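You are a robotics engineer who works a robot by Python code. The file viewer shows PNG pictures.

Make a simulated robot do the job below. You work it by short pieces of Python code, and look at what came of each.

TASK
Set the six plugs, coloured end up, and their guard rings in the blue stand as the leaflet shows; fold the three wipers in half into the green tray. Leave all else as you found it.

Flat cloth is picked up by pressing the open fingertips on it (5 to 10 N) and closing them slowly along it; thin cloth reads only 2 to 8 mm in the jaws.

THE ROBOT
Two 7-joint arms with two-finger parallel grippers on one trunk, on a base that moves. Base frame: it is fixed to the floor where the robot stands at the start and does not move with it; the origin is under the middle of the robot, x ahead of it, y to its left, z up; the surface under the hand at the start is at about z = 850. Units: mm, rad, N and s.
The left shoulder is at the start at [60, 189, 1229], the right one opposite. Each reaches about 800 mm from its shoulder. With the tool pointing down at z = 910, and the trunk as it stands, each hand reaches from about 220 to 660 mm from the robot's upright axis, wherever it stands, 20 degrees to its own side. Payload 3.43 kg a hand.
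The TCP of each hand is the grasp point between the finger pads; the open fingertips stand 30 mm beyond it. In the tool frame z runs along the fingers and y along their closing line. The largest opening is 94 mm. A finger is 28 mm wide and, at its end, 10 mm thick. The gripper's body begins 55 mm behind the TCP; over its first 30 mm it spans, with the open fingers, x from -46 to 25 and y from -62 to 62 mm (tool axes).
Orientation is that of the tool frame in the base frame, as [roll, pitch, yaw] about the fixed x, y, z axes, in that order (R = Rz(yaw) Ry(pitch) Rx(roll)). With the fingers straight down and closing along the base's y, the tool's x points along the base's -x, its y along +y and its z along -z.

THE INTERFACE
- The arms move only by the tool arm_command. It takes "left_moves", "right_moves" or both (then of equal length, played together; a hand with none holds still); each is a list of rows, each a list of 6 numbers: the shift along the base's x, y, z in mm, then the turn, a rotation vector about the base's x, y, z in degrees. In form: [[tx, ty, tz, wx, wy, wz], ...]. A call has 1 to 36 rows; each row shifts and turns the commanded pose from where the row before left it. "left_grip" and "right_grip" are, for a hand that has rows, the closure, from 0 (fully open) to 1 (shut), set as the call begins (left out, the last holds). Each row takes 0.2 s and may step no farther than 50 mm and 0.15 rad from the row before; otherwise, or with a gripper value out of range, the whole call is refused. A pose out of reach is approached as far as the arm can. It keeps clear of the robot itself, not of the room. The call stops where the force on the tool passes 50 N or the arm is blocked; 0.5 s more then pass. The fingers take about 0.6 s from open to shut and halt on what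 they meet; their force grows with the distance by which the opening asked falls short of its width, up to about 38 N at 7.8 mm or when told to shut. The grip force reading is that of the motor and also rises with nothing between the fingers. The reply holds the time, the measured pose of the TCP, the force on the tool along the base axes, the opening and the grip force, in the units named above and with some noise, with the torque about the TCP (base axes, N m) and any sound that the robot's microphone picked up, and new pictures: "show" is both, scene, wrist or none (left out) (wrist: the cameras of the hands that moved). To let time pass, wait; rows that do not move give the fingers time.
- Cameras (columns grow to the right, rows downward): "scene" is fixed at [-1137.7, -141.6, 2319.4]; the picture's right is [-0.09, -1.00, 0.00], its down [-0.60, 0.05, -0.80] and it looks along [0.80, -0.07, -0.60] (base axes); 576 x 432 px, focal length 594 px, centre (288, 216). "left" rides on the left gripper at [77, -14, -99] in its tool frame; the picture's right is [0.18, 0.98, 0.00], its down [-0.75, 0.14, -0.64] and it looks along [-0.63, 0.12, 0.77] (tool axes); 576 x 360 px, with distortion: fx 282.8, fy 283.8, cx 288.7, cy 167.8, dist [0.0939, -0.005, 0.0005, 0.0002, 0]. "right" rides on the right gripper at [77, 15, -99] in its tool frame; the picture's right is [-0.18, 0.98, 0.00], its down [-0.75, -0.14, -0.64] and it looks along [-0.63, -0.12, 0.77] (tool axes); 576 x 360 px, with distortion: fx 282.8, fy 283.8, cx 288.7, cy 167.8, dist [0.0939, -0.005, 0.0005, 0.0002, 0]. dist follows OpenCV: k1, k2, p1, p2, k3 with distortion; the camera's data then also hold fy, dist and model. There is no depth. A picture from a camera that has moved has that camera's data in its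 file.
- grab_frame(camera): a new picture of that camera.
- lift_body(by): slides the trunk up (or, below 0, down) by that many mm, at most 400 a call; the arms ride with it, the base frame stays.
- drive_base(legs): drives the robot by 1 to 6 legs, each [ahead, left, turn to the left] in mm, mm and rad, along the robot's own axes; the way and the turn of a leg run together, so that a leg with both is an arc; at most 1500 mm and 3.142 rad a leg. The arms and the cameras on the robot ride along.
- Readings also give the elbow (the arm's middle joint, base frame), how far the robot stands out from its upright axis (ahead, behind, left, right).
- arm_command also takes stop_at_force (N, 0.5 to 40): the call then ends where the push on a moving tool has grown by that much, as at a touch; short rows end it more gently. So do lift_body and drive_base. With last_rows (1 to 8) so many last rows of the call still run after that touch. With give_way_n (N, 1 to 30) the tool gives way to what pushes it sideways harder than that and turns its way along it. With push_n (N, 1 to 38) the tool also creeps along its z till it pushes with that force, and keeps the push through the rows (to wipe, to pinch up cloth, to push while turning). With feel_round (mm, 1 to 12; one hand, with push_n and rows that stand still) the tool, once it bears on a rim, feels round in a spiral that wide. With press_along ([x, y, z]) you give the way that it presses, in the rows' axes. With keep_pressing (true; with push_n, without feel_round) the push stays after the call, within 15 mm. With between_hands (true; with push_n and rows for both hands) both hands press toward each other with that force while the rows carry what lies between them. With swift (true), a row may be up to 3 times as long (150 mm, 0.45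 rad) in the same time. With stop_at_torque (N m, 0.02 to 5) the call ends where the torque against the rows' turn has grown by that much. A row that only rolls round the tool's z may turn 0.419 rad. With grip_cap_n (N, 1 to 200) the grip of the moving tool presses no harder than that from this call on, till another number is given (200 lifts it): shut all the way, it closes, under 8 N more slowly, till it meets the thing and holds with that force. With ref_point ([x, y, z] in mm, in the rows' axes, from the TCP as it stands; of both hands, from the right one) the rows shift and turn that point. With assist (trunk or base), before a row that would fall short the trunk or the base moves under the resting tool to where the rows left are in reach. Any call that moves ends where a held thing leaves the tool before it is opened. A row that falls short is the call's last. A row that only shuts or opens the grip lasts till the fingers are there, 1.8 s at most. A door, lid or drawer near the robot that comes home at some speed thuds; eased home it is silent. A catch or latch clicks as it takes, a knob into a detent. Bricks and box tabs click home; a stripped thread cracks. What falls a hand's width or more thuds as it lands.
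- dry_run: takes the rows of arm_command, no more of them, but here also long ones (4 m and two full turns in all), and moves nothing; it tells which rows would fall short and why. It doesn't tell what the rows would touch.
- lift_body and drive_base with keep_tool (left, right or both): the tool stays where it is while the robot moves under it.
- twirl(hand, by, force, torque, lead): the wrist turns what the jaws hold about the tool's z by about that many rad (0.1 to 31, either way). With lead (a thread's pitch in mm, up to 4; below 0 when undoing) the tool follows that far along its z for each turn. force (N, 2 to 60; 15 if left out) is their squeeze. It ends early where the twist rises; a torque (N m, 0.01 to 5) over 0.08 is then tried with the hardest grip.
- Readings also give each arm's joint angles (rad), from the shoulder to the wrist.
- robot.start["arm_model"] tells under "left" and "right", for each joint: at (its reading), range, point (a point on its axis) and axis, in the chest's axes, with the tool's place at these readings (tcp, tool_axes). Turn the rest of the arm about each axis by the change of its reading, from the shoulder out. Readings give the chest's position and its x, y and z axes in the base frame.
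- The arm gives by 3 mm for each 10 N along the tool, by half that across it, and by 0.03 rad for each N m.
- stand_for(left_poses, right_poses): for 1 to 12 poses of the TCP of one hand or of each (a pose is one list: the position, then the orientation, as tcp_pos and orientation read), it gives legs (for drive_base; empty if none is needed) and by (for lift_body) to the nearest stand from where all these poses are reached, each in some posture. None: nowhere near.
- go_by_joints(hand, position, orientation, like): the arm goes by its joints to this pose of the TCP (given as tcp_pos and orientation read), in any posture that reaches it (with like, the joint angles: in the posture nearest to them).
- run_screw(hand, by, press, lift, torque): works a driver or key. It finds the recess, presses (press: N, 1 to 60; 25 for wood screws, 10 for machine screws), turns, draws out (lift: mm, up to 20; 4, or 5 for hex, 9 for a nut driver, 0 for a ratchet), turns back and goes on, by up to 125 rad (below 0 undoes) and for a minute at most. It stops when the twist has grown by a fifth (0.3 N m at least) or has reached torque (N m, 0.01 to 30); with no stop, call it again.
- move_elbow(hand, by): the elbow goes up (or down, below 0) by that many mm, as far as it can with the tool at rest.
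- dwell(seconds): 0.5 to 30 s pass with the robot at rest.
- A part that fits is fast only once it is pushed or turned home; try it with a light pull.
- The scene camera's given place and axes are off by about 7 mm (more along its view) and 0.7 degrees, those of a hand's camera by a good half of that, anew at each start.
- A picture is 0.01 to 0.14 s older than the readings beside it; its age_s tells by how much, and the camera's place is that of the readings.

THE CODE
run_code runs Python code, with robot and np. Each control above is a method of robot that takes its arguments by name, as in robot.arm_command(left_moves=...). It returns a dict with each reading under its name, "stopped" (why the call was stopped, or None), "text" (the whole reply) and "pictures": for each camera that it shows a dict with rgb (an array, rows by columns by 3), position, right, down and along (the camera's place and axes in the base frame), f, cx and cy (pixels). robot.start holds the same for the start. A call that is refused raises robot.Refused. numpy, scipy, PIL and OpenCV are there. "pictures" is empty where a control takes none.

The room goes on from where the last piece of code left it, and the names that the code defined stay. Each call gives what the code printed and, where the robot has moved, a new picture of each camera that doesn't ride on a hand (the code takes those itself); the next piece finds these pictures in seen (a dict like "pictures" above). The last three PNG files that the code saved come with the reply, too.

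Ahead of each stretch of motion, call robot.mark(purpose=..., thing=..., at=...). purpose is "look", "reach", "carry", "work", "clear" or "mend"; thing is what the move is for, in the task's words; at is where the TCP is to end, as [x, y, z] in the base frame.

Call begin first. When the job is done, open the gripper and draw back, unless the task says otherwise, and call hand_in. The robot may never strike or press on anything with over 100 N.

Request:
begin()

```text
The code runs in /workdir/runs/start0.
time_s: 0.0
left_tcp_pos: [483.3, 217.7, 987.0]
left_orientation: [3.141, 0.004, 3.133]
left_ft_force: [0.0, 0.0, 0.0]
left_wrist_torque: [0.0, 0.0, 0.0]
left_gripper_width: 94.0
left_grasp_force: 0.0
left_joint angles: [0.07, 0.658, 0.377, 1.559, 0.003, 0.543, -0.082]
left_elbow: [311.0, 205.8, 1406.0]
right_tcp_pos: [323.2, -436.8, 1044.7]
right_orientation: [-3.135, 0.002, 3.14]
right_ft_force: [0.0, 0.0, 0.0]
right_wrist_torque: [0.0, 0.0, 0.0]
right_gripper_width: 94.0
right_grasp_force: 0.1
right_joint angles: [0.756, 0.22, 0.674, 1.662, -0.007, 0.579, -0.747]
right_elbow: [190.9, -312.0, 1457.0]
trunk travel left (down, up): [-801.0, 189.0]
robot x, y, heading: [2.6, 0.1, 0.001]
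stands out: [530.0, 230.0, 280.0, 500.0]
chest position: [1.9, -0.5, 1228.8]
chest axes: [[1.0, 0.0, -0.0016], [0.0, 1.0, 0.0006], [0.0016, -0.0006, 1.0]]
at 0 s; pictures: scene
```

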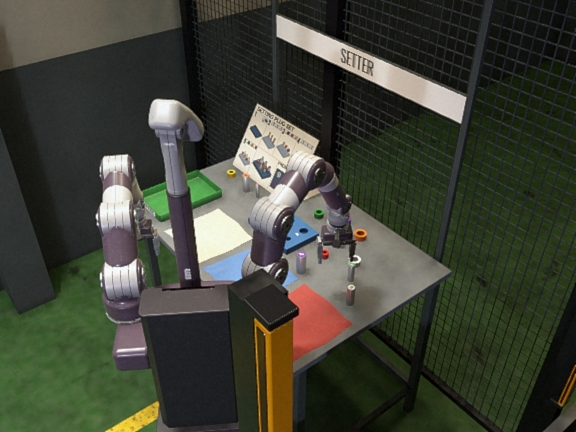

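```python
from PIL import Image
import cv2
print(robot.start.keys())
print(robot.start['arm_model'])
def save(p,name,s=2):
    im=Image.fromarray(p['rgb']); im=im.resize((im.width*s,im.height*s),Image.LANCZOS); im.save(name)
P={}
for c in ['scene','left','right']:
    r=robot.grab_frame(camera=c)
    p=r['pictures'][c]; P[c]=p
    print(c,{k:v for k,v in p.items() if k!='rgb'})
    save(p,c+'.png',2)
```

```text
dict_keys(['stopped', 'text', 'time_s', 'left_tcp_pos', 'left_orientation', 'left_ft_force', 'left_wrist_torque', 'left_gripper_width', 'left_grasp_force', 'left_joint angles', 'left_elbow', 'right_tcp_pos', 'right_orientation', 'right_ft_force', 'right_wrist_torque', 'right_gripper_width', 'right_grasp_force', 'right_joint angles', 'right_elbow', 'trunk travel left (down, up)', 'robot x, y, heading', 'stands out', 'chest position', 'chest axes', 'pictures', 'arm_model'])
{'left': {'at': [0.07034, 0.65834, 0.37647, 1.55928, 0.00314, 0.54227, -0.08151], 'range': [[-2.25147, 2.25147], [-0.31416, 2.70526], [-0.45379, 1.65806], [0.03491, 2.56563], [-2.86234, 2.86234], [-2.00713, 0.95993], [-3.00197, 3.00197]], 'point': [[58.2, 189.5, -99.6], [58.0, 189.6, 0.4], [154.7, 196.4, 126.1], [308.5, 207.3, 177.6], [383.0, 212.5, 121.9], [478.8, 219.1, -35.0], [479.3, 219.0, -105.0]], 'axis': [[-0.0016, 0.0006, 1.0], [-0.0702, 0.9975, -0.0007], [-0.0702, 0.9975, -0.0007], [-0.0702, 0.9975, -0.0007], [-0.5207, -0.0361, 0.853], [-0.0728, 0.9973, -0.0023], [-0.007, 0.0018, 1.0]], 'slides': [False, False, False, False, False, False, False], 'tcp': [480.2, 218.8, -240.0], 'tool_axes': [[-0.9999, 0.0087, -0.007], [0.0087, 1.0, -0.0018], [0.007, -0.0018, -1.0]]}, 'right': {'at': [0.7552, 0.21921, 0.67335, 1.66225, -0.0075, 0.57893, -0.74735], 'range': [[-2.25147, 2.25147], [-0.31416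, 2.70526], [-0.45379, 1.65806], [0.03491, 2.56563], [-2.86234, 2.86234], [-2.00713, 0.95993], [-3.00197, 3.00197]], 'point': [[58.2, -188.2, -99.4], [58.0, -188.1, 0.6], [82.9, -211.7, 155.6], [188.7, -311.3, 228.5], [244.7, -364.0, 175.7], [319.1, -433.8, 22.7], [319.4, -434.5, -47.3]], 'axis': [[0.0016, -0.0006, -1.0], [0.6854, 0.7281, 0.0007], [0.6854, 0.7281, 0.0007], [0.6854, 0.7281, 0.0007], [0.4045, -0.38, -0.8318], [0.6809, 0.7324, -0.0035], [0.0045, -0.009, -0.9999]], 'slides': [False, False, False, False, False, False, False], 'tcp': [320.0, -435.7, -182.3], 'tool_axes': [[-1.0, 0.0016, -0.0046], [0.0016, 1.0, -0.009], [0.0045, -0.009, -0.9999]]}}
scene {'position': array([-1137.7,  -141.6,  2319.4]), 'right': array([-0.091 , -0.9958,  0.    ]), 'down': array([-0.5967,  0.0545, -0.8006]), 'along': array([ 0.7973, -0.0729, -0.5992]), 'f': 593.5, 'cx': 288.0, 'cy': 216.0, 'age_s': 0.091}
left {'position': array([ 405.6,  203.9, 1086.6]), 'right': array([-1.747e-01,  9.847e-01, -5.000e-04]), 'down': array([0.7526, 0.1338, 0.6449]), 'along': array([ 0.635 ,  0.1122, -0.7643]), 'f': 282.8, 'cx': 288.7, 'cy': 167.8, 'fy': 283.8, 'dist': array([ 0.0939, -0.005 ,  0.0005,  0.0002,  0.    ]), 'model': 'radial', 'age_s': 0.027}
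right {'position': array([ 246.6, -422.5, 1143.2]), 'right': array([ 0.1865,  0.9825, -0.0066]), 'down': array([ 0.7523, -0.1384,  0.6441]), 'along': array([ 0.6319, -0.1251, -0.7649]), 'f': 282.8, 'cx': 288.7, 'cy': 167.8, 'fy': 283.8, 'dist': array([ 0.0939, -0.005 ,  0.0005,  0.0002,  0.    ]), 'model': 'radial', 'age_s': 0.016}
at 0 s; pictures: scene.png, left.png, right.png
```

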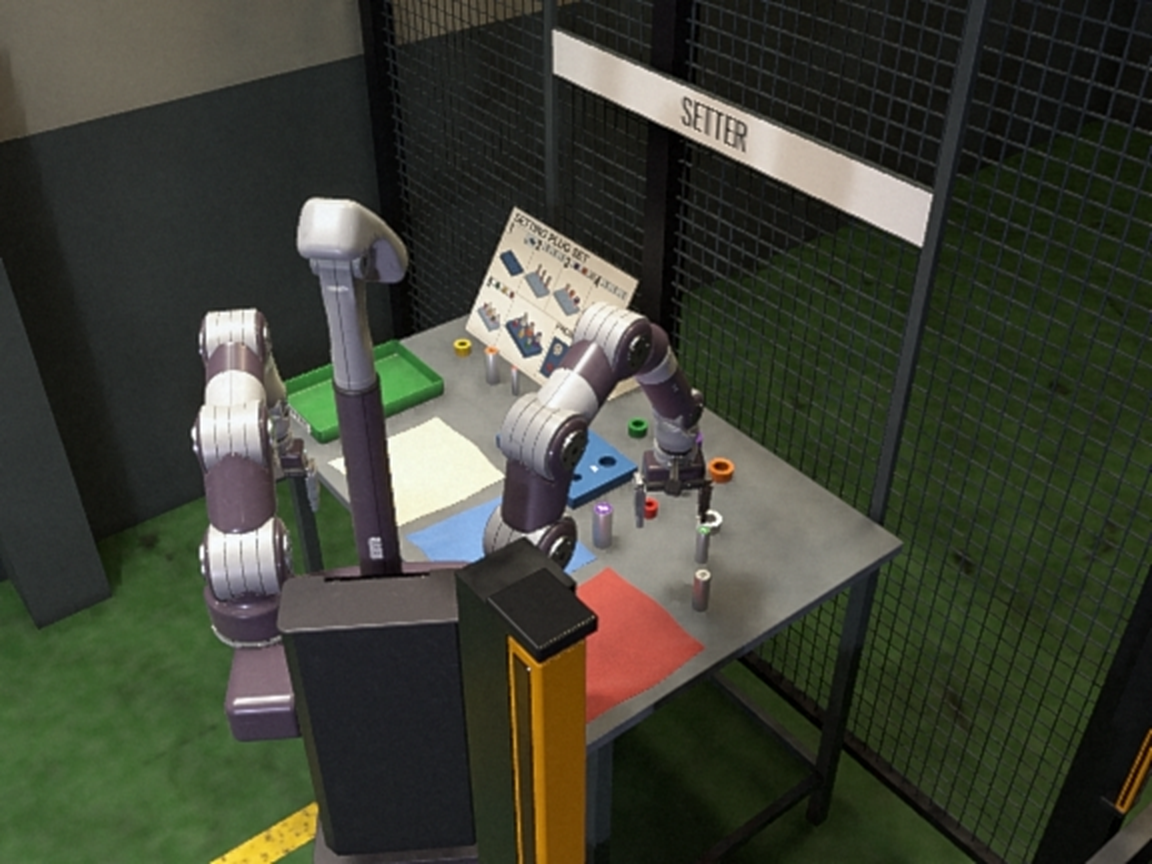

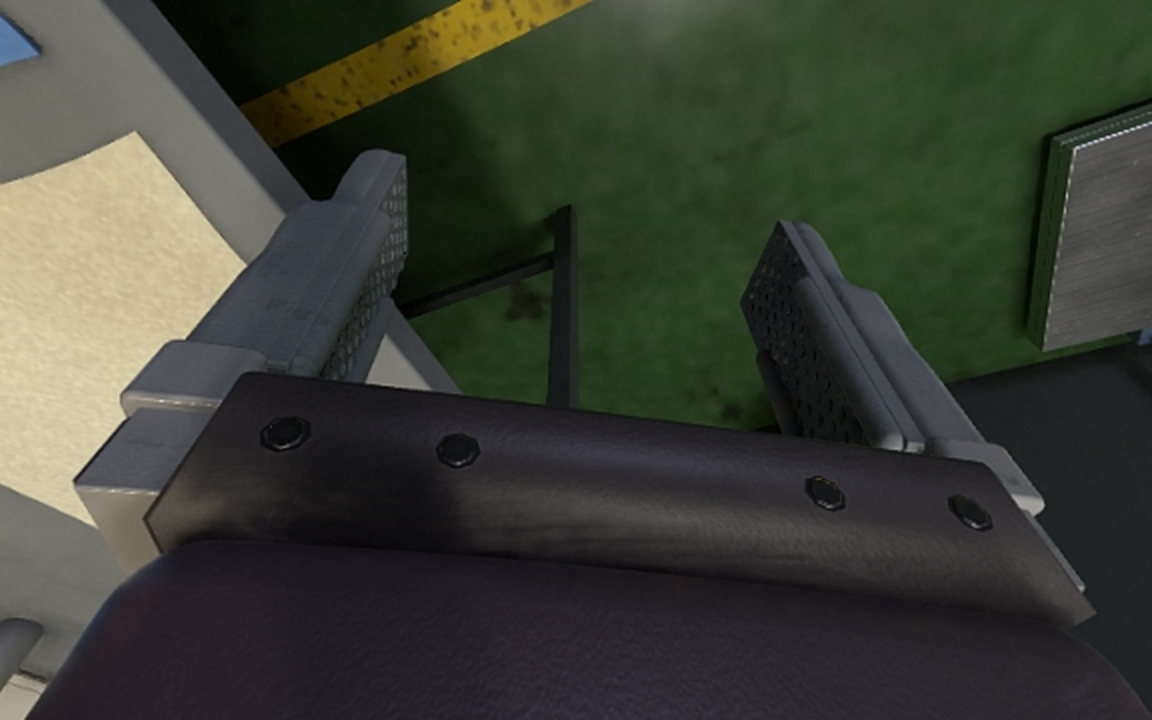

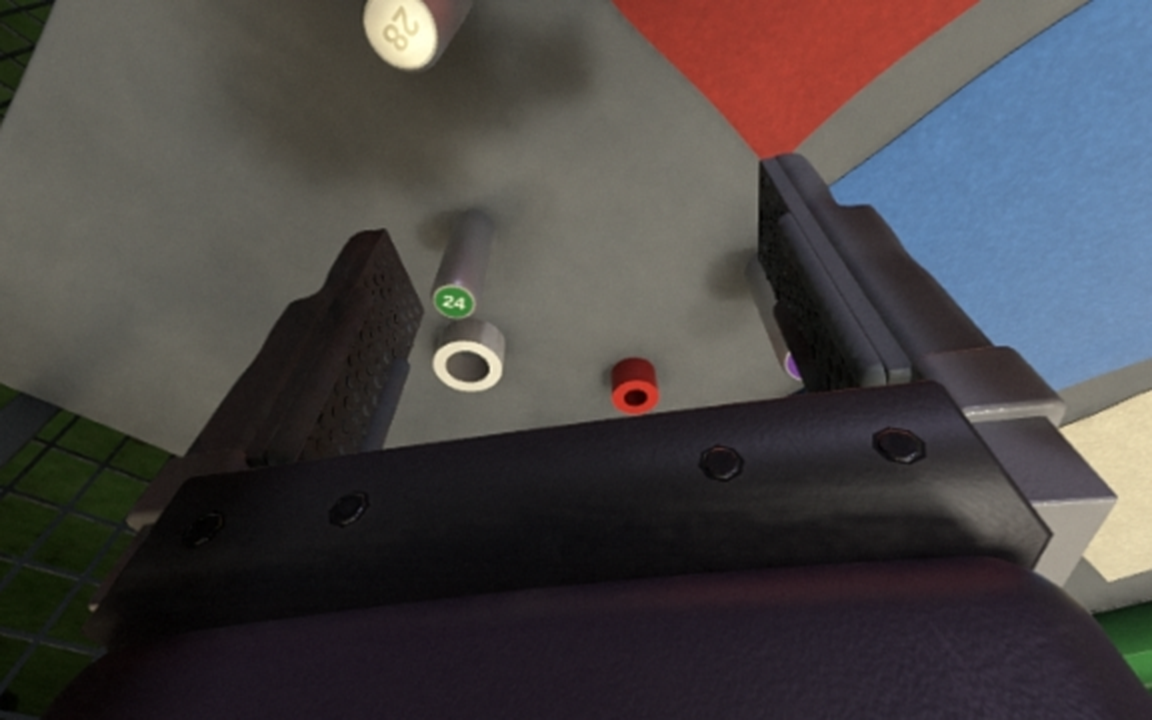

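```python
def avg(c,n=8):
    ps=[robot.grab_frame(camera=c)['pictures'][c] for i in range(n)]
    p=dict(ps[-1]); p['rgb']=np.clip(np.mean([q['rgb'].astype(float) for q in ps],0),0,255).round().astype(np.uint8)
    return p
def crop(p,box,name,s=6):
    im=Image.fromarray(p['rgb']).crop(box); im=im.resize((im.width*s,im.height*s),Image.BICUBIC); im.save(name)
S0=avg('scene',12)
crop(S0,(225,95,335,205),'a.png',9)
crop(S0,(130,150,460,380),'b.png',4)
def ray(p,u,v):
    if 'dist' in p:
        K=np.array([[p['f'],0,p['cx']],[0,p['fy'],p['cy']],[0,0,1]])
        x,y=cv2.undistortPoints(np.array([[[u,v]]],float),K,np.array(p['dist']))[0,0]
    else:
        x,y=(u-p['cx'])/p['f'],(v-p['cy'])/p['f']
    d=p['along']+x*p['right']+y*p['down']
    return d/np.linalg.norm(d)
def hit(p,u,v,z=850):
    d=ray(p,u,v); return p['position']+d*(z-p['position'][2])/d[2]
def proj(p,X):
    X=np.atleast_2d(X).astype(float)-p['position']
    x=X@p['right']/(X@p['along']); y=X@p['down']/(X@p['along'])
    if 'dist' in p:
        k1,k2,p1,p2,k3=p['dist']; r2=x*x+y*y; f=1+k1*r2+k2*r2*r2+k3*r2**3
        x,y=x*f+2*p1*x*y+p2*(r2+2*x*x), y*f+p1*(r2+2*y*y)+2*p2*x*y
    return np.stack([x*p['f']+p['cx'],y*p.get('fy',p['f'])+p['cy']],1)
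def ortho(p,x0,x1,y0,y1,z=850,s=1.0):
    # top view: up = +x, left = +y
    xs=np.arange(x1,x0,-1/s); ys=np.arange(y1,y0,-1/s)
    X,Y=np.meshgrid(xs,ys,indexing='ij')
    Q=np.stack([X.ravel(),Y.ravel(),np.full(X.size,z)],1)
    uv=proj(p,Q).astype(np.float32)
    bad=((Q-p['position'])@p['along'])<1
    uv[bad]=-10
    return cv2.remap(p['rgb'],uv[:,0].reshape(X.shape),uv[:,1].reshape(X.shape),cv2.INTER_CUBIC)
def grid(im,x0,x1,y0,y1,s,step=100):
    im=im.copy()
    for x in range(int(np.ceil(x0/step))*step,int(x1),step):
        r=int((x1-x)*s); cv2.line(im,(0,r),(im.shape[1],r),(255,255,0),1); cv2.putText(im,str(x),(2,r-2),0,0.45,(255,255,255),1)
    for y in range(int(np.ceil(y0/step))*step,int(y1),step):
        c=int((y1-y)*s); cv2.line(im,(c,0),(c,im.shape[0]),(255,255,0),1); cv2.putText(im,str(y),(c+2,12),0,0.45,(255,255,255),1)
    return im
B=(-100,1400,-1000,500)
Image.fromarray(grid(ortho(S0,*B,s=0.8),*B,0.8)).save('c.png')
```

```text
at 0 s; pictures: a.png, b.png, c.png
```

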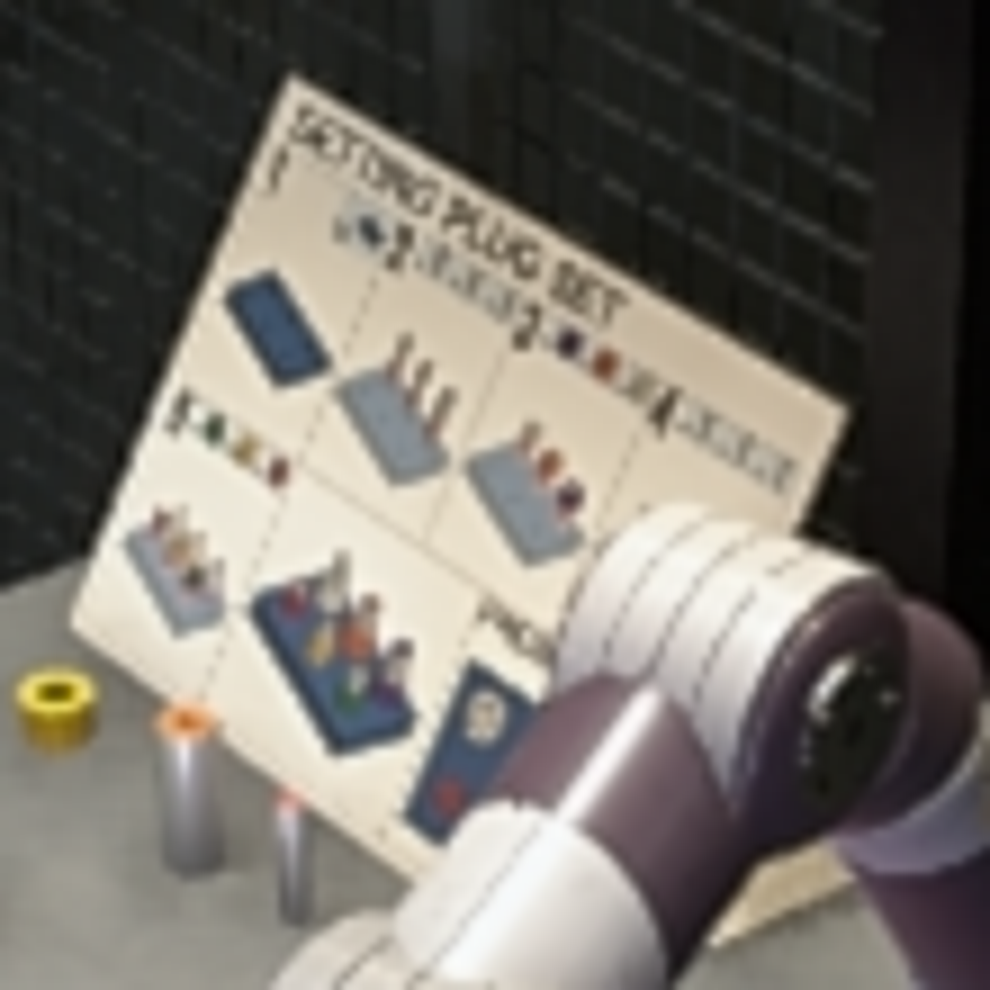

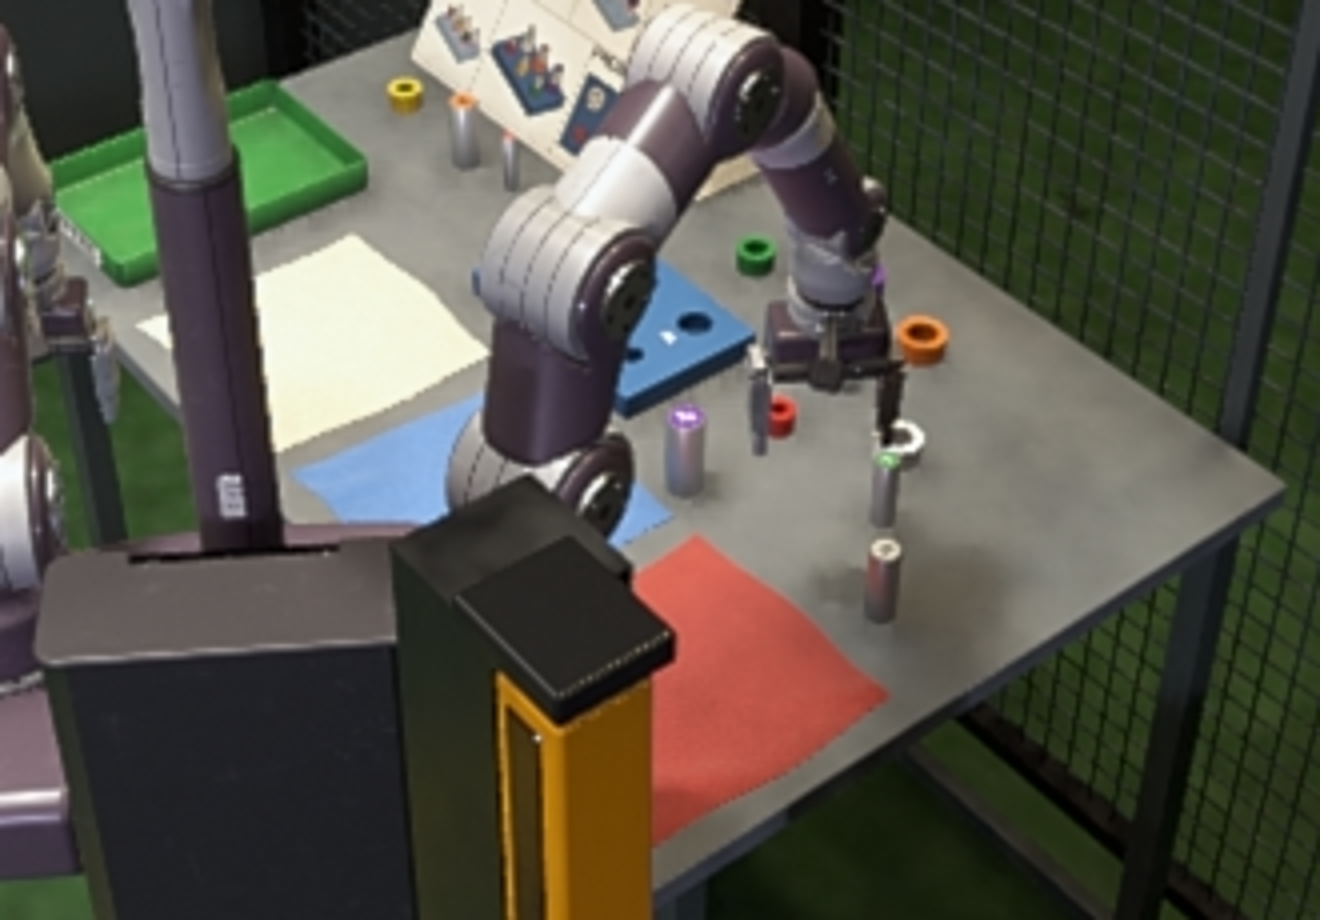

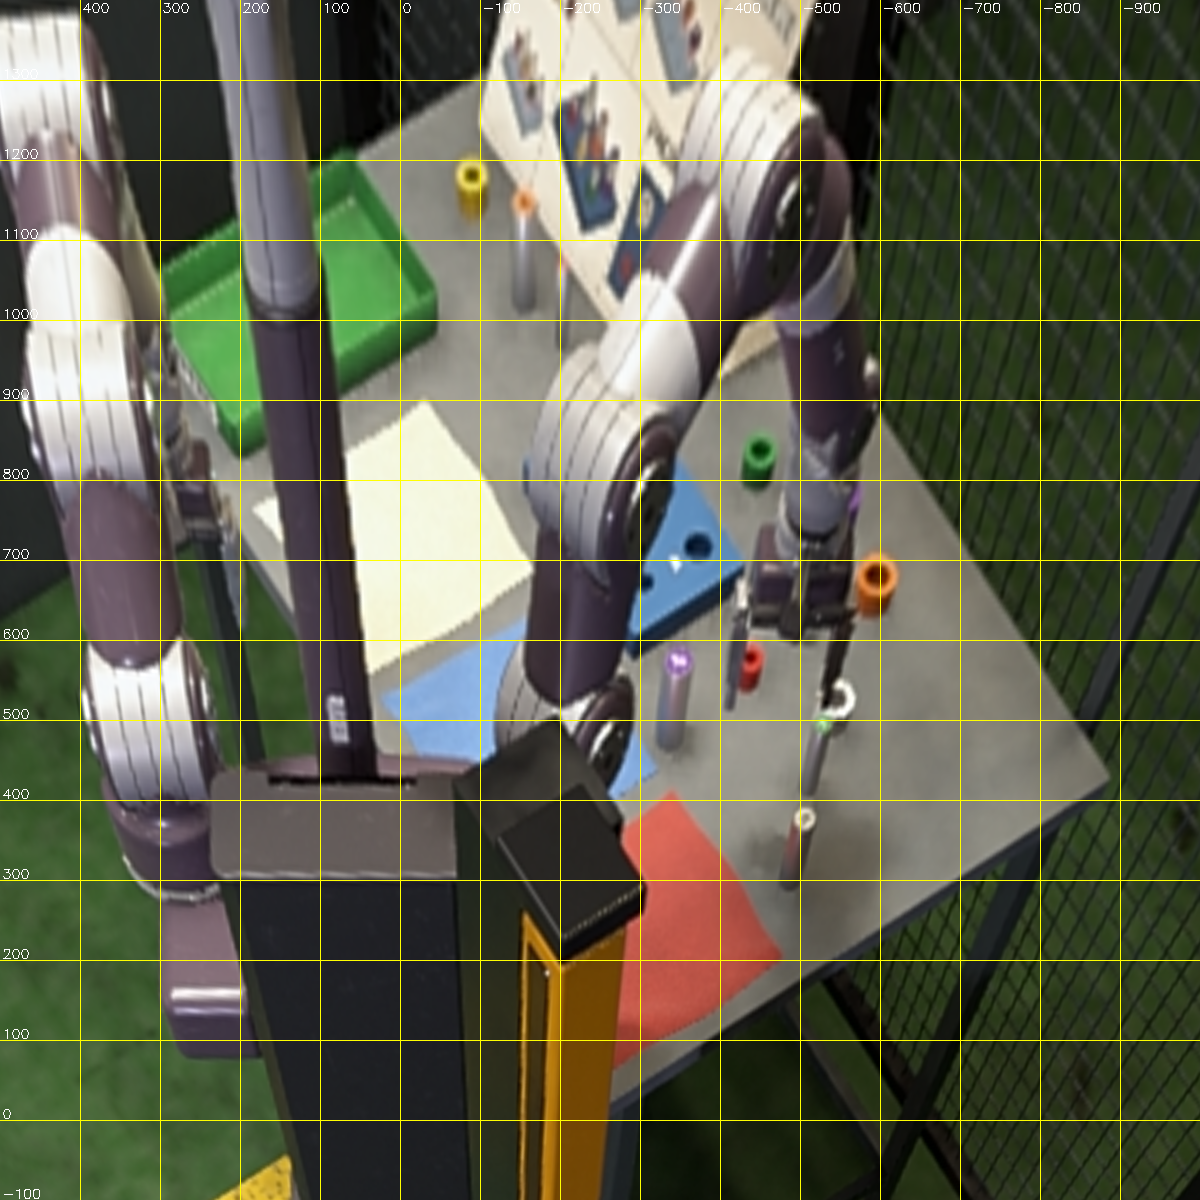

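```python
R0=avg('right',4); L0=avg('left',4)
def tri(obs):
    A=np.zeros((3,3)); b=np.zeros(3)
    for p,u,v in obs:
        d=ray(p,u,v); M=np.eye(3)-np.outer(d,d); A+=M; b+=M@p['position']
    X=np.linalg.solve(A,b)
    return X,[np.round(proj(p,X)[0]-[u,v],1) for p,u,v in obs]
def sb(x,y): return (130+x/4-0.5,150+y/4-0.5)
def h2(x,y): return (x/2-0.5,y/2-0.5)
for n,s,r in [('redring',(777,406),(636,397)),('whitering',(901,436),(468,366)),('gplug',(888,459),(454,302)),('wplug',(886,549),(401,30)),('bluecorner',(673,516),(825,190))]:
    print(n,tri([(S0,*sb(*s)),(R0,*h2(*r))]))
print('cream',tri([(S0,*sb(279,449)),(L0,*h2(135,131))]))
print('cream',tri([(S0,*sb(290,472)),(L0,*h2(42,54))]))
print('legfoot FL',hit(L0,*h2(567,210),0))
print('legfoot BR',hit(S0,*h2(817,822),0))
print('yellow line',hit(L0,*h2(260,125),0),hit(L0,*h2(530,0),0))
print('plate',hit(L0,*h2(1050,137),0),hit(L0,*h2(1030,345),0))
for z in (1400,1500,1600,1700,1800,1900): print(z,hit(S0,*h2(540,610),z))
crop(S0,(80,230,460,432),'a.png',3)
```

```text
redring (array([ 527.02270255, -432.69476567,  886.69303237]), [array([1.5, 2.1]), array([4.5, 5.6])])
whitering (array([ 441.98628137, -523.69147761,  922.3652845 ]), [array([-0.6,  0.8]), array([-2.1,  2.8])])
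gplug (array([ 368.75262709, -497.51664969,  964.49054302]), [array([-0.2,  0.2]), array([-1.1,  0.9])])
wplug (array([ 278.84340975, -483.43162561,  946.75853456]), [array([ 0.5, -0.2]), array([ 2.6, -1. ])])
bluecorner (array([ 403.09867801, -322.01133063,  874.95559498]), [array([1.4, 1.5]), array([5.5, 4.6])])
cream (array([533.46616984,  40.56175852, 860.88707035]), [array([-1.5,  3.1]), array([-11.9,  11.7])])
cream (array([504.55739354,  27.04390524, 863.92385908]), [array([-0.8,  1.7]), array([-7.8,  7.1])])
legfoot FL [969.98356346 278.99150546   0.        ]
legfoot BR [ 432.71947151 -831.79243457    0.        ]
yellow line [ 906.88098641 -308.83571986    0.        ] [612.61836535 159.26464055   0.        ]
plate [ 682.90700838 1135.87173622    0.        ] [1142.97876267 1441.49632496    0.        ]
1400 [-227.79671034 -184.76031939 1400.        ]
1500 [-326.76378557 -180.06591876 1500.        ]
1600 [-425.7308608  -175.37151813 1600.        ]
1700 [-524.69793603 -170.6771175  1700.        ]
1800 [-623.66501126 -165.98271687 1800.        ]
1900 [-722.63208649 -161.28831624 1900.        ]
at 0 s; pictures: a.png
```

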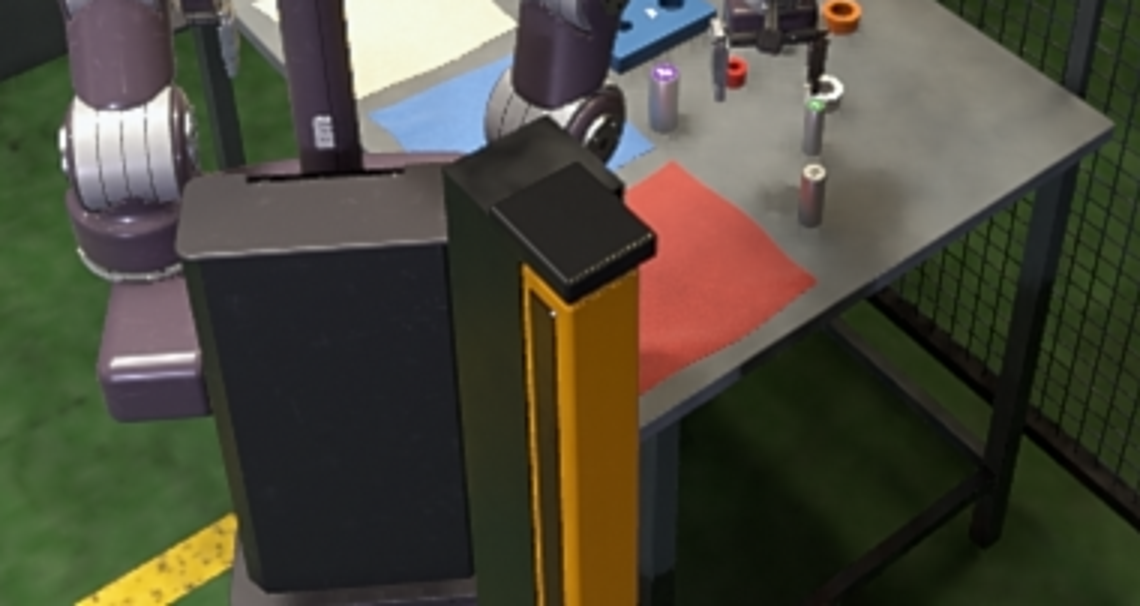

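```python
np.set_printoptions(precision=1,suppress=True)
for z in (1350,1400,1450,1500,1550,1600):
    print(z,[hit(S0,*h2(*q),z) for q in [(280,630),(455,615),(292,577),(440,570)]])
for z in (900,950,1000,1050):
    print(z,[hit(S0,*h2(*q),z) for q in [(234,738),(228,707),(235,655)]])
for X in [(60,189,1229),(60,-189,1229),(60,189,1129),(311,206,1406),(191,-312,1457),(483,218,987),(323,-437,1045),(323,-437,1015)]:
    print(X,proj(S0,X)*2+1)
crop(S0,(80,230,260,432),'a.png',5)
```

```text
1350 [array([-182.9,  103.8, 1350. ]), array([-177.4,  -90.8, 1350. ]), array([ -98.1,   99. , 1350. ]), array([-102. ,  -73.9, 1350. ])]
1400 [array([-232.2,   91.1, 1400. ]), array([-226.9,  -93.5, 1400. ]), array([-151.7,   86.6, 1400. ]), array([-155.4,  -77.4, 1400. ])]
1450 [array([-281.4,   78.5, 1450. ]), array([-276.5,  -96.1, 1450. ]), array([-205.3,   74.2, 1450. ]), array([-208.8,  -80.9, 1450. ])]
1500 [array([-330.6,   65.8, 1500. ]), array([-326. ,  -98.7, 1500. ]), array([-258.9,   61.7, 1500. ]), array([-262.2,  -84.3, 1500. ])]
1550 [array([-379.9,   53.2, 1550. ]), array([-375.5, -101.3, 1550. ]), array([-312.6,   49.3, 1550. ]), array([-315.6,  -87.8, 1550. ])]
1600 [array([-429.1,   40.5, 1600. ]), array([-425.1, -103.9, 1600. ]), array([-366.2,   36.9, 1600. ]), array([-369.1,  -91.3, 1600. ])]
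900 [array([ 44.3, 262. , 900. ]), array([104.8, 279.3, 900. ]), array([211.6, 283.3, 900. ])]
950 [array([  2.6, 247.7, 950. ]), array([ 61.1, 264.4, 950. ]), array([164. , 268.4, 950. ])]
1000 [array([ -39. ,  233.5, 1000. ]), array([  17.3,  249.6, 1000. ]), array([ 116.5,  253.4, 1000. ])]
1050 [array([ -80.6,  219.3, 1050. ]), array([ -26.5,  234.8, 1050. ]), array([  69. ,  238.4, 1050. ])]
(60, 189, 1229) [[248.7 565.1]]
(60, -189, 1229) [[531.5 547.7]]
(60, 189, 1129) [[260.6 618.1]]
(311, 206, 1406) [[238.7 352.1]]
(191, -312, 1457) [[613.4 349.5]]
(483, 218, 987) [[286.3 501.6]]
(323, -437, 1045) [[675.2 513.7]]
(323, -437, 1015) [[674.3 527.5]]
at 0 s; pictures: a.png
```

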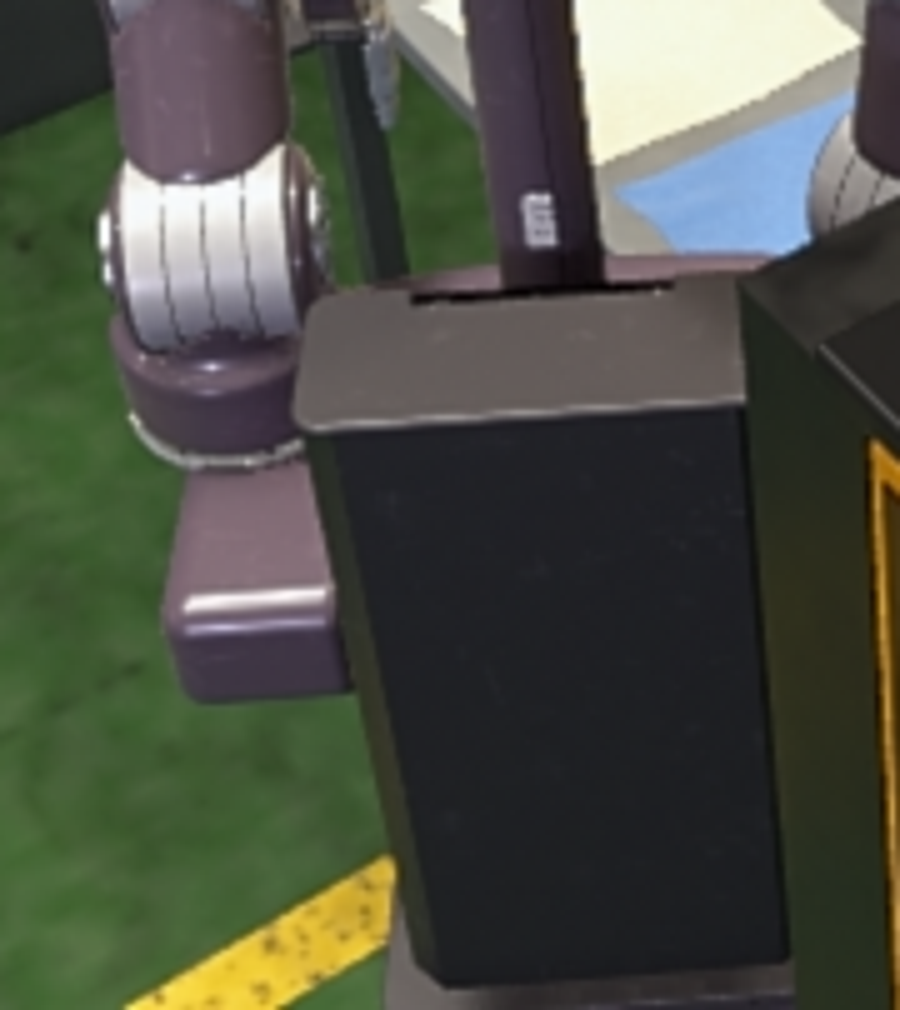

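```python
from scipy.spatial.transform import Rotation as Rot, Slerp
from scipy.interpolate import CubicSpline, PchipInterpolator
ST=dict(robot.start)
def upd(r):
    for k,v in r.items():
        if k not in('pictures',): ST[k]=v
    return r
def pose(h): return np.array(ST[h+'_tcp_pos'],float),Rot.from_euler('xyz',ST[h+'_orientation'])
RD=Rot.from_matrix(np.diag([-1.,1,-1]))
def down(yaw,pitch=0,roll=0):
    # yaw: heading (deg) the hand camera looks to; pitch>0: fingers lean forward; roll>0 fingers lean left
    return Rot.from_euler('z',yaw,degrees=True)*Rot.from_euler('y',-pitch,degrees=True)*Rot.from_euler('x',roll,degrees=True)*RD
def rounded(pts,rad):
    pts=[np.array(p,float) for p in pts]; out=[pts[0]]; idx=[0]
    for i in range(1,len(pts)-1):
        a,b,c=pts[i-1],pts[i],pts[i+1]; la,lc=np.linalg.norm(a-b),np.linalg.norm(c-b)
        if la<1e-6 or lc<1e-6: out.append(b); idx.append(len(out)-1); continue
        ra=min(rad,la*(0.5 if i>1 else 0.7)); rc=min(rad,lc*(0.5 if i<len(pts)-2 else 0.7))
        p=b+(a-b)/la*ra; q=b+(c-b)/lc*rc
        for k,s in enumerate(np.linspace(0,1,11)):
            out.append((1-s)**2*p+2*s*(1-s)*b+s*s*q)
            if k==5: idx.append(len(out)-1)
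    out.append(pts[-1]); idx.append(len(out)-1)
    return np.array(out),idx
def plan(h,wps,v=40,w=0.12,n=None,rad=50,start=None):
    p0,R0_=start if start else pose(h)
    Ps=[p0]+[np.array(a[0],float) for a in wps]; Rs=[R0_]
    for a in wps: Rs.append(a[1] if a[1] is not None else Rs[-1])
    C,idx=rounded(Ps,rad)
    seg=np.linalg.norm(np.diff(C,axis=0),axis=1)+1e-6
    cost=seg/v
    for i in range(len(idx)-1):
        sl=slice(idx[i],idx[i+1]); ang=(Rs[i+1]*Rs[i].inv()).magnitude()
        cost[sl]*=max(1,(ang/w)/cost[sl].sum())
    s=np.r_[0,np.cumsum(cost)]; sl=Slerp(s[idx],Rot.concatenate(Rs))
    need=int(np.ceil(s[-1]+ (1.6 if s[-1]>1.5 else 0.8)))
    N=max(need,n or 0,1)
    sp=np.minimum(1,np.minimum((np.arange(N)+0.7)/2.2,(N-np.arange(N)-0.3)/2.2))
    u=np.clip(np.r_[0,np.cumsum(sp)]/sp.sum()*s[-1],0,s[-1])
    Q=np.stack([np.interp(u,s,C[:,k]) for k in range(3)],1); RR=sl(u)
    rows=[list(Q[i+1]-Q[i])+list(np.degrees((RR[i+1]*RR[i].inv()).as_rotvec())) for i in range(N)]
    return [[float(x) for x in r] for r in rows]
def rep(r,hs=('left','right')):
    print('t',r.get('time_s'),'stopped',r.get('stopped'))
    for h in hs:
        if h+'_tcp_pos' in r: print(' ',h,np.array(r[h+'_tcp_pos']),np.round(r[h+'_orientation'],3).tolist(),'F',r[h+'_ft_force'],'w',r[h+'_gripper_width'],'g',r[h+'_grasp_force'])
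def go(h,wps,grip=None,v=40,w=0.12,rad=50,n=None,tail=0,**kw):
    rows=plan(h,wps,v,w,n,rad)+[[0.]*6]*tail
    a={h+'_moves':rows}
    if grip is not None: a[h+'_grip']=float(grip)
    r=upd(robot.arm_command(**a,**kw)); rep(r,(h,)); return r
def plan2(wl,wr,v=40,w=0.12,rad=50,n=None):
    N=max(len(plan('left',wl,v,w,n,rad)),len(plan('right',wr,v,w,n,rad)))
    return plan('left',wl,v,w,N,rad),plan('right',wr,v,w,N,rad)
def go2(wl,wr,gl=None,gr=None,v=40,w=0.12,rad=50,n=None,tail=0,**kw):
    a,b=plan2(wl,wr,v,w,rad,n); A=dict(left_moves=a+[[0.]*6]*tail,right_moves=b+[[0.]*6]*tail)
    if gl is not None: A['left_grip']=float(gl)
    if gr is not None: A['right_grip']=float(gr)
    r=upd(robot.arm_command(**A,**kw)); rep(r); return r
def G(wd): return float(np.clip(1-wd/94.,0,1))
# bench frame
c_br=hit(S0,*sb(1287,484)); c_r=hit(S0,*sb(655,880)); c_b=hit(S0,*sb(890,212)); f1=hit(S0,*sb(180,415)); f2=hit(S0,*sb(112,340))
print(c_br,c_r,c_b,f1,f2, np.degrees(np.arctan2(*(c_br-c_r)[1::-1])),np.degrees(np.arctan2(*(c_b-c_br)[1::-1])))
TH=-57.3
nv=np.array([np.cos(np.radians(TH)),np.sin(np.radians(TH)),0]); tv=np.array([-nv[1],nv[0],0])
def tn(X): X=np.array(X); return np.array([X@tv,X@nv,X[2]])
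def W(t,n,z): return tv*t+nv*n+np.array([0,0,z])
print([tn(x) for x in (c_br,c_r,c_b,f1,f2)])
for nme,q,z in [('wplug',(881,613),850),('gplug',(883,519),850),('pplug',(685,486),850),('oplug',(465,160),850),('rplug',(512,185),850),('rring',(777,406),875),('wring',(901,436),875),('oring',(923,331),875),('pring',(868,270),875),('gring',(755,249),875),('yring',(405,87),875),('hole36',(694,322),875),('hole24',(630,355),875),('leafL',(412,60),850),('leafR',(697,200),850)]:
    X=hit(S0,*sb(*q),z); print(nme,X,tn(X))
pl,Rl=pose('left')
rows=plan('left',[(pl+[-10,0,135],down(0,40))])
print(robot.dry_run(left_moves=rows)['text'])
```

```text
[ 429.5 -888.2  850. ] [  32.6 -264.8  850. ] [ 888.3 -600.7  850. ] [620.9 132.1 850. ] [742.6 206.3 850. ] -57.519913119748225 32.07124587815692
[array([-118.4,  979.4,  850. ]), array([-115.6,  240.5,  850. ]), array([423. , 985.4, 850. ]), array([593.8, 224.3, 850. ]), array([736.4, 227.6, 850. ])]
wplug [ 299.7 -487.4  850. ] [-11.1 572.  850. ]
gplug [ 416.8 -509.8  850. ] [ 75.3 654.2 850. ]
pplug [ 477.2 -336.3  850. ] [219.8 540.8 850. ]
oplug [1027.9 -153.2  850. ] [782.2 684.2 850. ]
rplug [ 975.2 -202.2  850. ] [711.4 697.  850. ]
rring [ 553.  -431.3  875. ] [232.3 661.7 875. ]
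wring [ 499.9 -539.8  875. ] [129.  724.3 875. ]
oring [ 652.6 -589.6  875. ] [230.7 848.7 875. ]
pring [ 755.9 -552.8  875. ] [337.5 873.6 875. ]
gring [ 801.9 -443.5  875. ] [435.2 806.4 875. ]
yring [1143.7  -90.5  875. ] [913.5 694.1 875. ]
hole36 [ 687.2 -367.8  875. ] [379.6 680.8 875. ]
hole24 [ 641.6 -300.4  875. ] [377.6 599.4 875. ]
leafL [1241.1  -98.6  850. ] [991.1 753.5 850. ]
leafR [ 929.  -398.4  850. ] [566.5 837.2 850. ]
left hand would fall short: row 8 (row 8: joint 2 at its end (1 is at the shoulder); short by 4.0 mm and 0.017 rad; another posture of the arm reaches the last pose; with assist the robot looks for a place from which the rows are in reach)
at 0 s; pictures: scene
```

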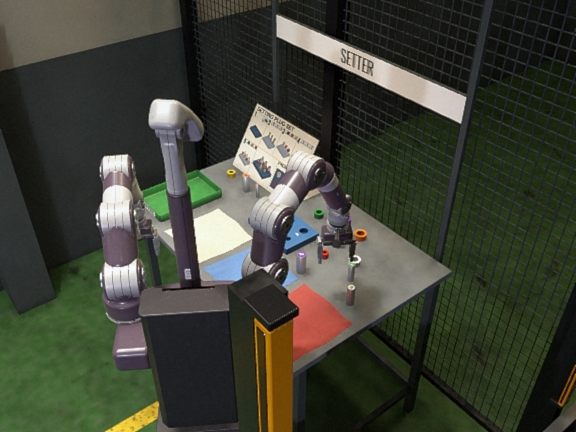

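```python
from scipy.optimize import least_squares
AM=robot.start['arm_model']
def fk(h,q):
    m=AM[h]; R=np.eye(3); t=np.zeros(3); pts=[]
    for i in range(7):
        pts.append(R@np.array(m['point'][i])+t)
        a=np.array(m['axis'][i]); a/=np.linalg.norm(a); Ri=Rot.from_rotvec(a*(q[i]-m['at'][i])).as_matrix(); p=np.array(m['point'][i])
        t=R@(p-Ri@p)+t; R=R@Ri
    return R@np.array(m['tcp'])+t, R@np.array(m['tool_axes']).T, pts
def ik(h,p,Rt,base,zc=1229,q0=None):
    Rb=Rot.from_euler('z',base[2]).as_matrix()
    pc=Rb.T@(np.array(p,float)-[base[0],base[1],zc]); Rc=Rb.T@Rt.as_matrix()
    rg=np.array(AM[h]['range']); q0=np.array(q0 if q0 is not None else AM[h]['at'])
    def f(q):
        a,b,_=fk(h,q); return np.r_[a-pc,300*Rot.from_matrix(b@Rc.T).as_rotvec(),0.5*(q-q0)]
    s=least_squares(f,np.clip(q0,rg[:,0]+.04,rg[:,1]-.04),bounds=(rg[:,0]+.03,rg[:,1]-.03))
    return s.x,np.linalg.norm(s.fun[:6])
np.set_printoptions(precision=2,suppress=True)
for dp,pit in [([20,0,130],40),([30,0,130],38),([10,0,130],33)]:
    rows=plan('left',[(pl+dp,down(0,pit))]); print(robot.dry_run(left_moves=rows)['text'])
b=W(475,240,0); base=(b[0],b[1],np.radians(TH+10)); print(base)
for h,nm,t,n,z in [('right','wplug',-11,572,930),('right','gplug',75,654,930),('right','pplug',220,541,930),('right','pplug hi',220,541,1010),('right','rring',232,662,885),('right','wring',129,724,885),('right','oring',231,849,885),('right','pring',338,874,885),('right','pring hi',338,874,980),('right','gring',435,806,885),('left','yring',914,694,885),('left','oplug',782,684,930),('left','rplug',711,697,930),('right','h28',545,681,1000),('left','h32',462,681,1000),('right','h24',378,600,1000),('left','h16',545,600,1000)]:
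    for yw in (0,):
        q,e=ik(h,W(t,n,z),down(TH+yw),base); print(h,nm,q,round(e,1))
```

```text
every row is in reach
every row is in reach
every row is in reach
(np.float64(529.3752983386577), np.float64(54.6515645600127), np.float64(-0.8255407361933178))
right wplug [ 1.08  0.6   0.71  1.41 -0.    0.42 -0.91] 0.0
right gplug [ 0.78  0.6   0.71  1.41 -0.    0.42 -0.61] 0.0
right pplug [ 0.54  0.19  1.04  1.91  0.19 -0.   -0.55] 0.0
right pplug hi [ 0.54 -0.05  0.88  2.09 -0.    0.23 -0.36] 0.0
right rring [ 0.38  0.59  0.86  1.49  0.    0.21 -0.2 ] 0.0
right wring [ 0.58  0.84  0.63  1.22 -0.    0.45 -0.41] 0.0
right oring [ 0.31  1.22  0.3   0.85  0.    0.78 -0.13] 0.0
right pring [0.1  1.35 0.19 0.72 0.   0.88 0.07] 0.0
right pring hi [ 0.1   1.23 -0.09  1.08  0.    0.93  0.07] 0.0
right gring [-0.1   1.08  0.42  0.98  0.    0.66  0.28] 0.0
left yring [ 0.34  1.14  0.25  1.12 -0.    0.63 -0.51] 0.0
left oplug [ 0.08  0.83  0.39  1.44 -0.    0.48 -0.26] 0.0
left rplug [-0.08  0.83  0.39  1.44 -0.    0.48 -0.09] 0.0
right h28 [-0.43  0.54  0.59  1.37  0.    0.64  0.61] 0.0
left h32 [-0.64  0.78  0.29  1.38  0.    0.7   0.47] 0.0
right h24 [-0.11  0.11  0.84  1.89  0.    0.31  0.28] 0.0
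left h16 [-0.54  0.47  0.46  1.81  0.    0.41  0.36] 0.0
at 0 s; pictures: scene
```

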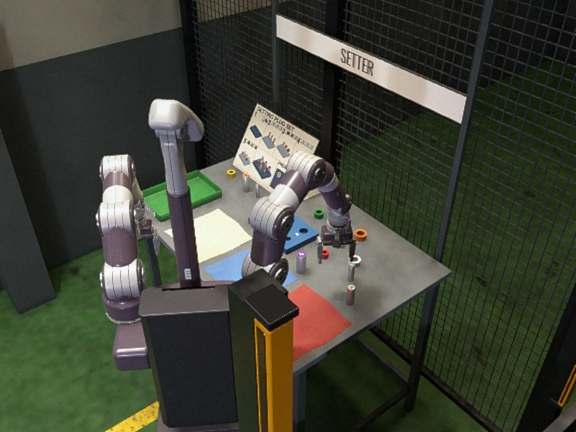

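```python
def arc_to(x,y,hd):
    bx,by,bh=ST['robot x, y, heading']; th=(hd-bh+np.pi)%(2*np.pi)-np.pi
    D=np.array([[np.cos(bh),np.sin(bh)],[-np.sin(bh),np.cos(bh)]])@[x-bx,y-by]
    if abs(th)<1e-4: return [float(D[0]),float(D[1]),float(th)]
    V=np.array([[np.sin(th),-(1-np.cos(th))],[1-np.cos(th),np.sin(th)]])/th
    u=np.linalg.solve(V,D); return [float(u[0]),float(u[1]),float(th)]
tgt=pl+[20,0,130]
robot.mark(purpose='look',thing='leaflet',at=[float(x) for x in tgt])
r=go('left',[(tgt,down(0,38))])
leg=arc_to(*base); print(leg)
robot.mark(purpose='reach',thing='plugs and blue stand',at=[float(x) for x in W(777,697,1117)])
r=upd(robot.drive_base(legs=[leg])); print(r['text'])
S1=avg('scene',8); L1=avg('left',6); R1=avg('right',4)
save(S1,'a.png'); save(L1,'b.png'); save(R1,'c.png')
```

```text
t 2.2 stopped None
  left [ 502.8  217.5 1116.9] [-3.138, 0.663, -3.14] F [0.1, 1.0, -0.1] w 94.0 g 0.1
[474.16276931864525, 268.6365467025912, -0.8265407361933179]
time_s: 5.5
left_tcp_pos: [1024.2, -187.5, 1117.6]
left_orientation: [-3.138, 0.663, 2.301]
left_ft_force: [0.4, 0.4, -0.2]
left_wrist_torque: [-0.08, 0.03, -0.06]
left_gripper_width: 94.0
left_grasp_force: 0.1
left_joint angles: [0.094, -0.22, 1.107, 1.524, 0.731, 0.093, -0.801]
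left_elbow: [790.9, 48.1, 1458.0]
right_tcp_pos: [416.0, -488.5, 1044.8]
right_orientation: [-3.135, 0.002, 2.297]
right_ft_force: [-0.1, -0.2, 0.1]
right_wrist_torque: [0.02, -0.02, 0.01]
right_gripper_width: 94.0
right_grasp_force: 0.0
right_joint angles: [0.754, 0.222, 0.672, 1.66, -0.009, 0.581, -0.745]
right_elbow: [423.0, -308.1, 1457.0]
trunk travel left (down, up): [-801.0, 189.0]
robot x, y, heading: [535.0, 44.6, -0.845]
stands out: [530.0, 260.0, 280.0, 500.0]
chest position: [527.7, 41.9, 1228.8]
chest axes: [[0.6648, -0.747, 0.0001], [0.747, 0.6648, 0.0012], [-0.0009, -0.0007, 1.0]]
at 6 s; pictures: scene, a.png, b.png, c.png
```

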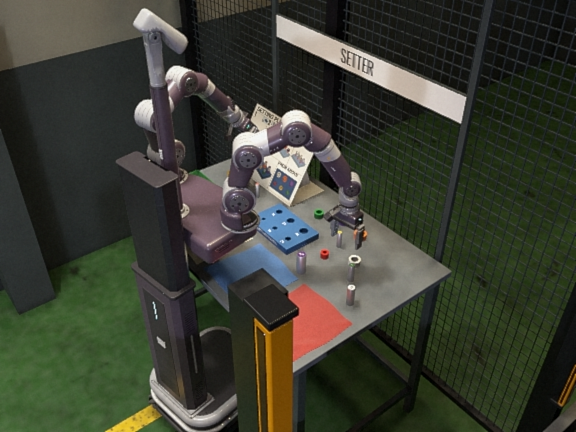

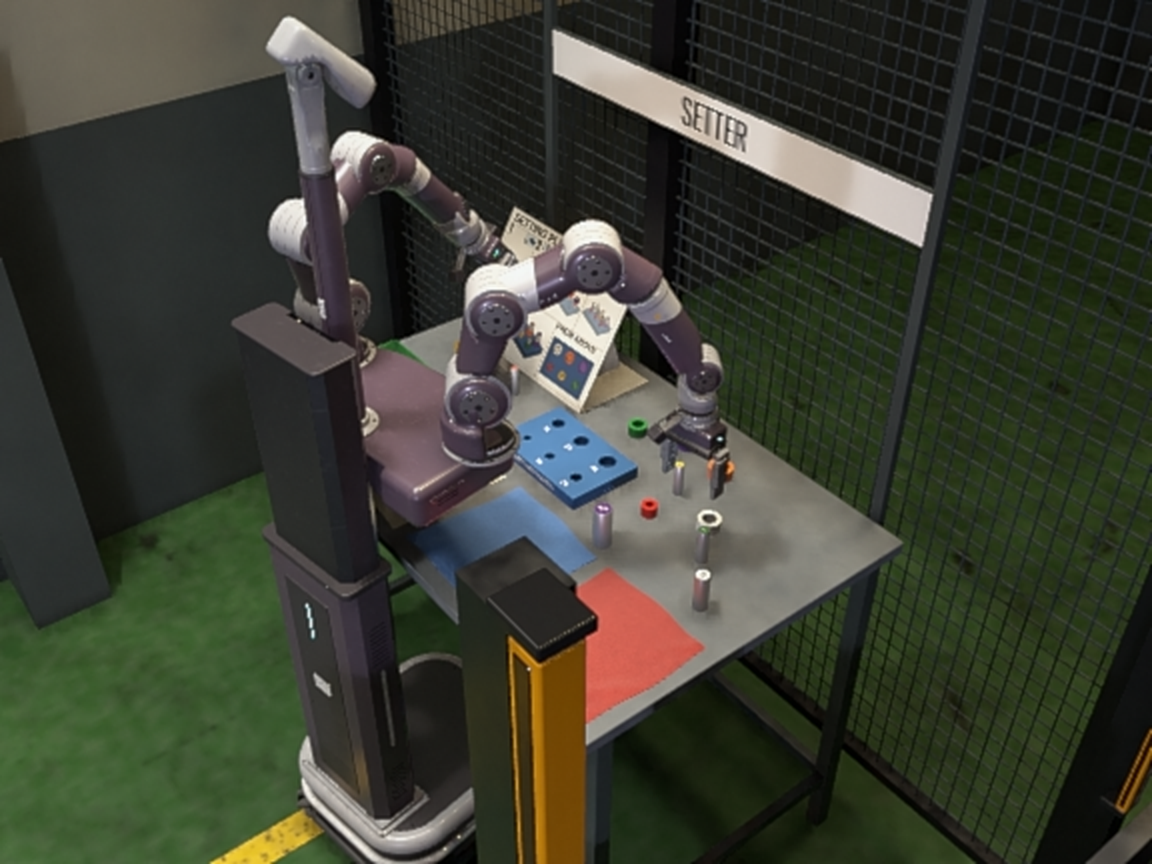

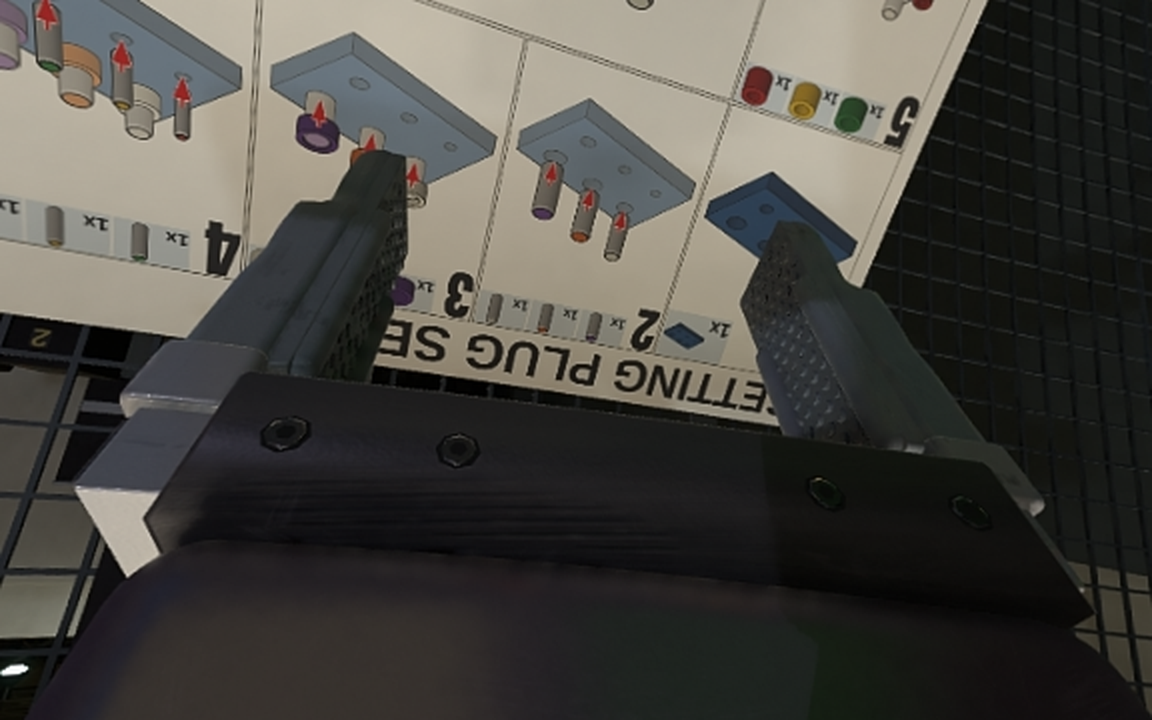

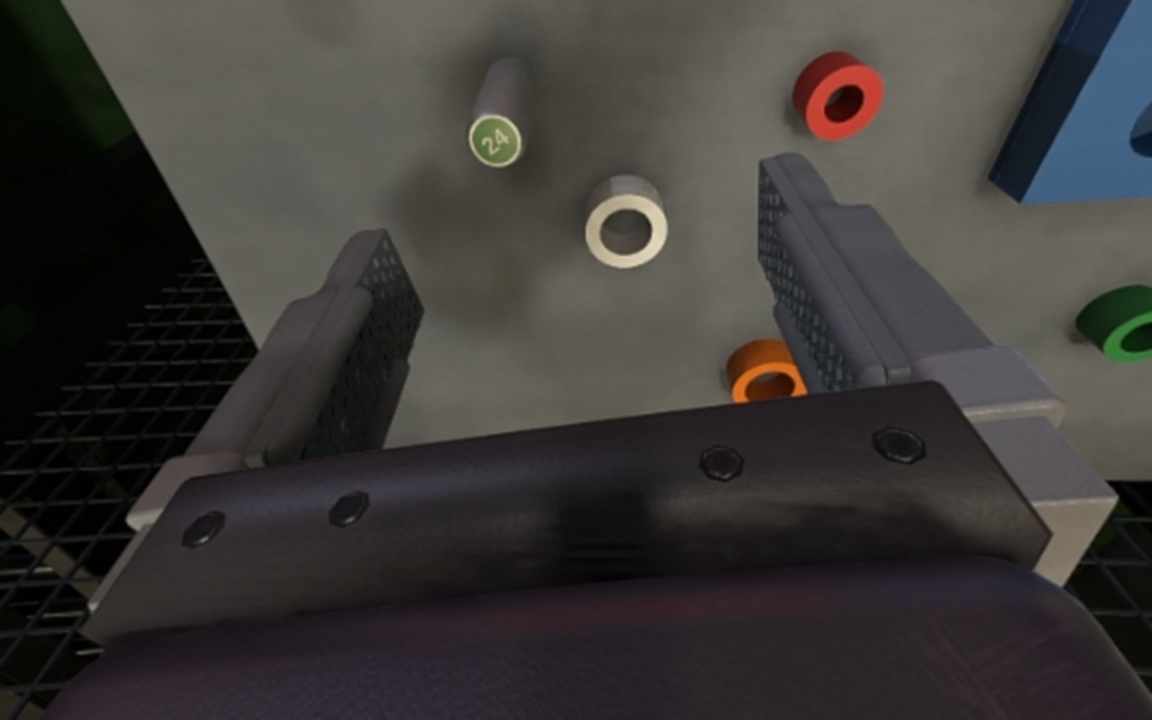

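```python
Image.fromarray(L1['rgb'][:230][::-1,::-1]).resize((576*3,230*3),Image.BICUBIC).save('a.png')
crop(S1,(245,135,335,215),'b.png',10)
crop(S1,(245,190,385,315),'c.png',8)
```

```text
at 6 s; pictures: a.png, b.png, c.png
```

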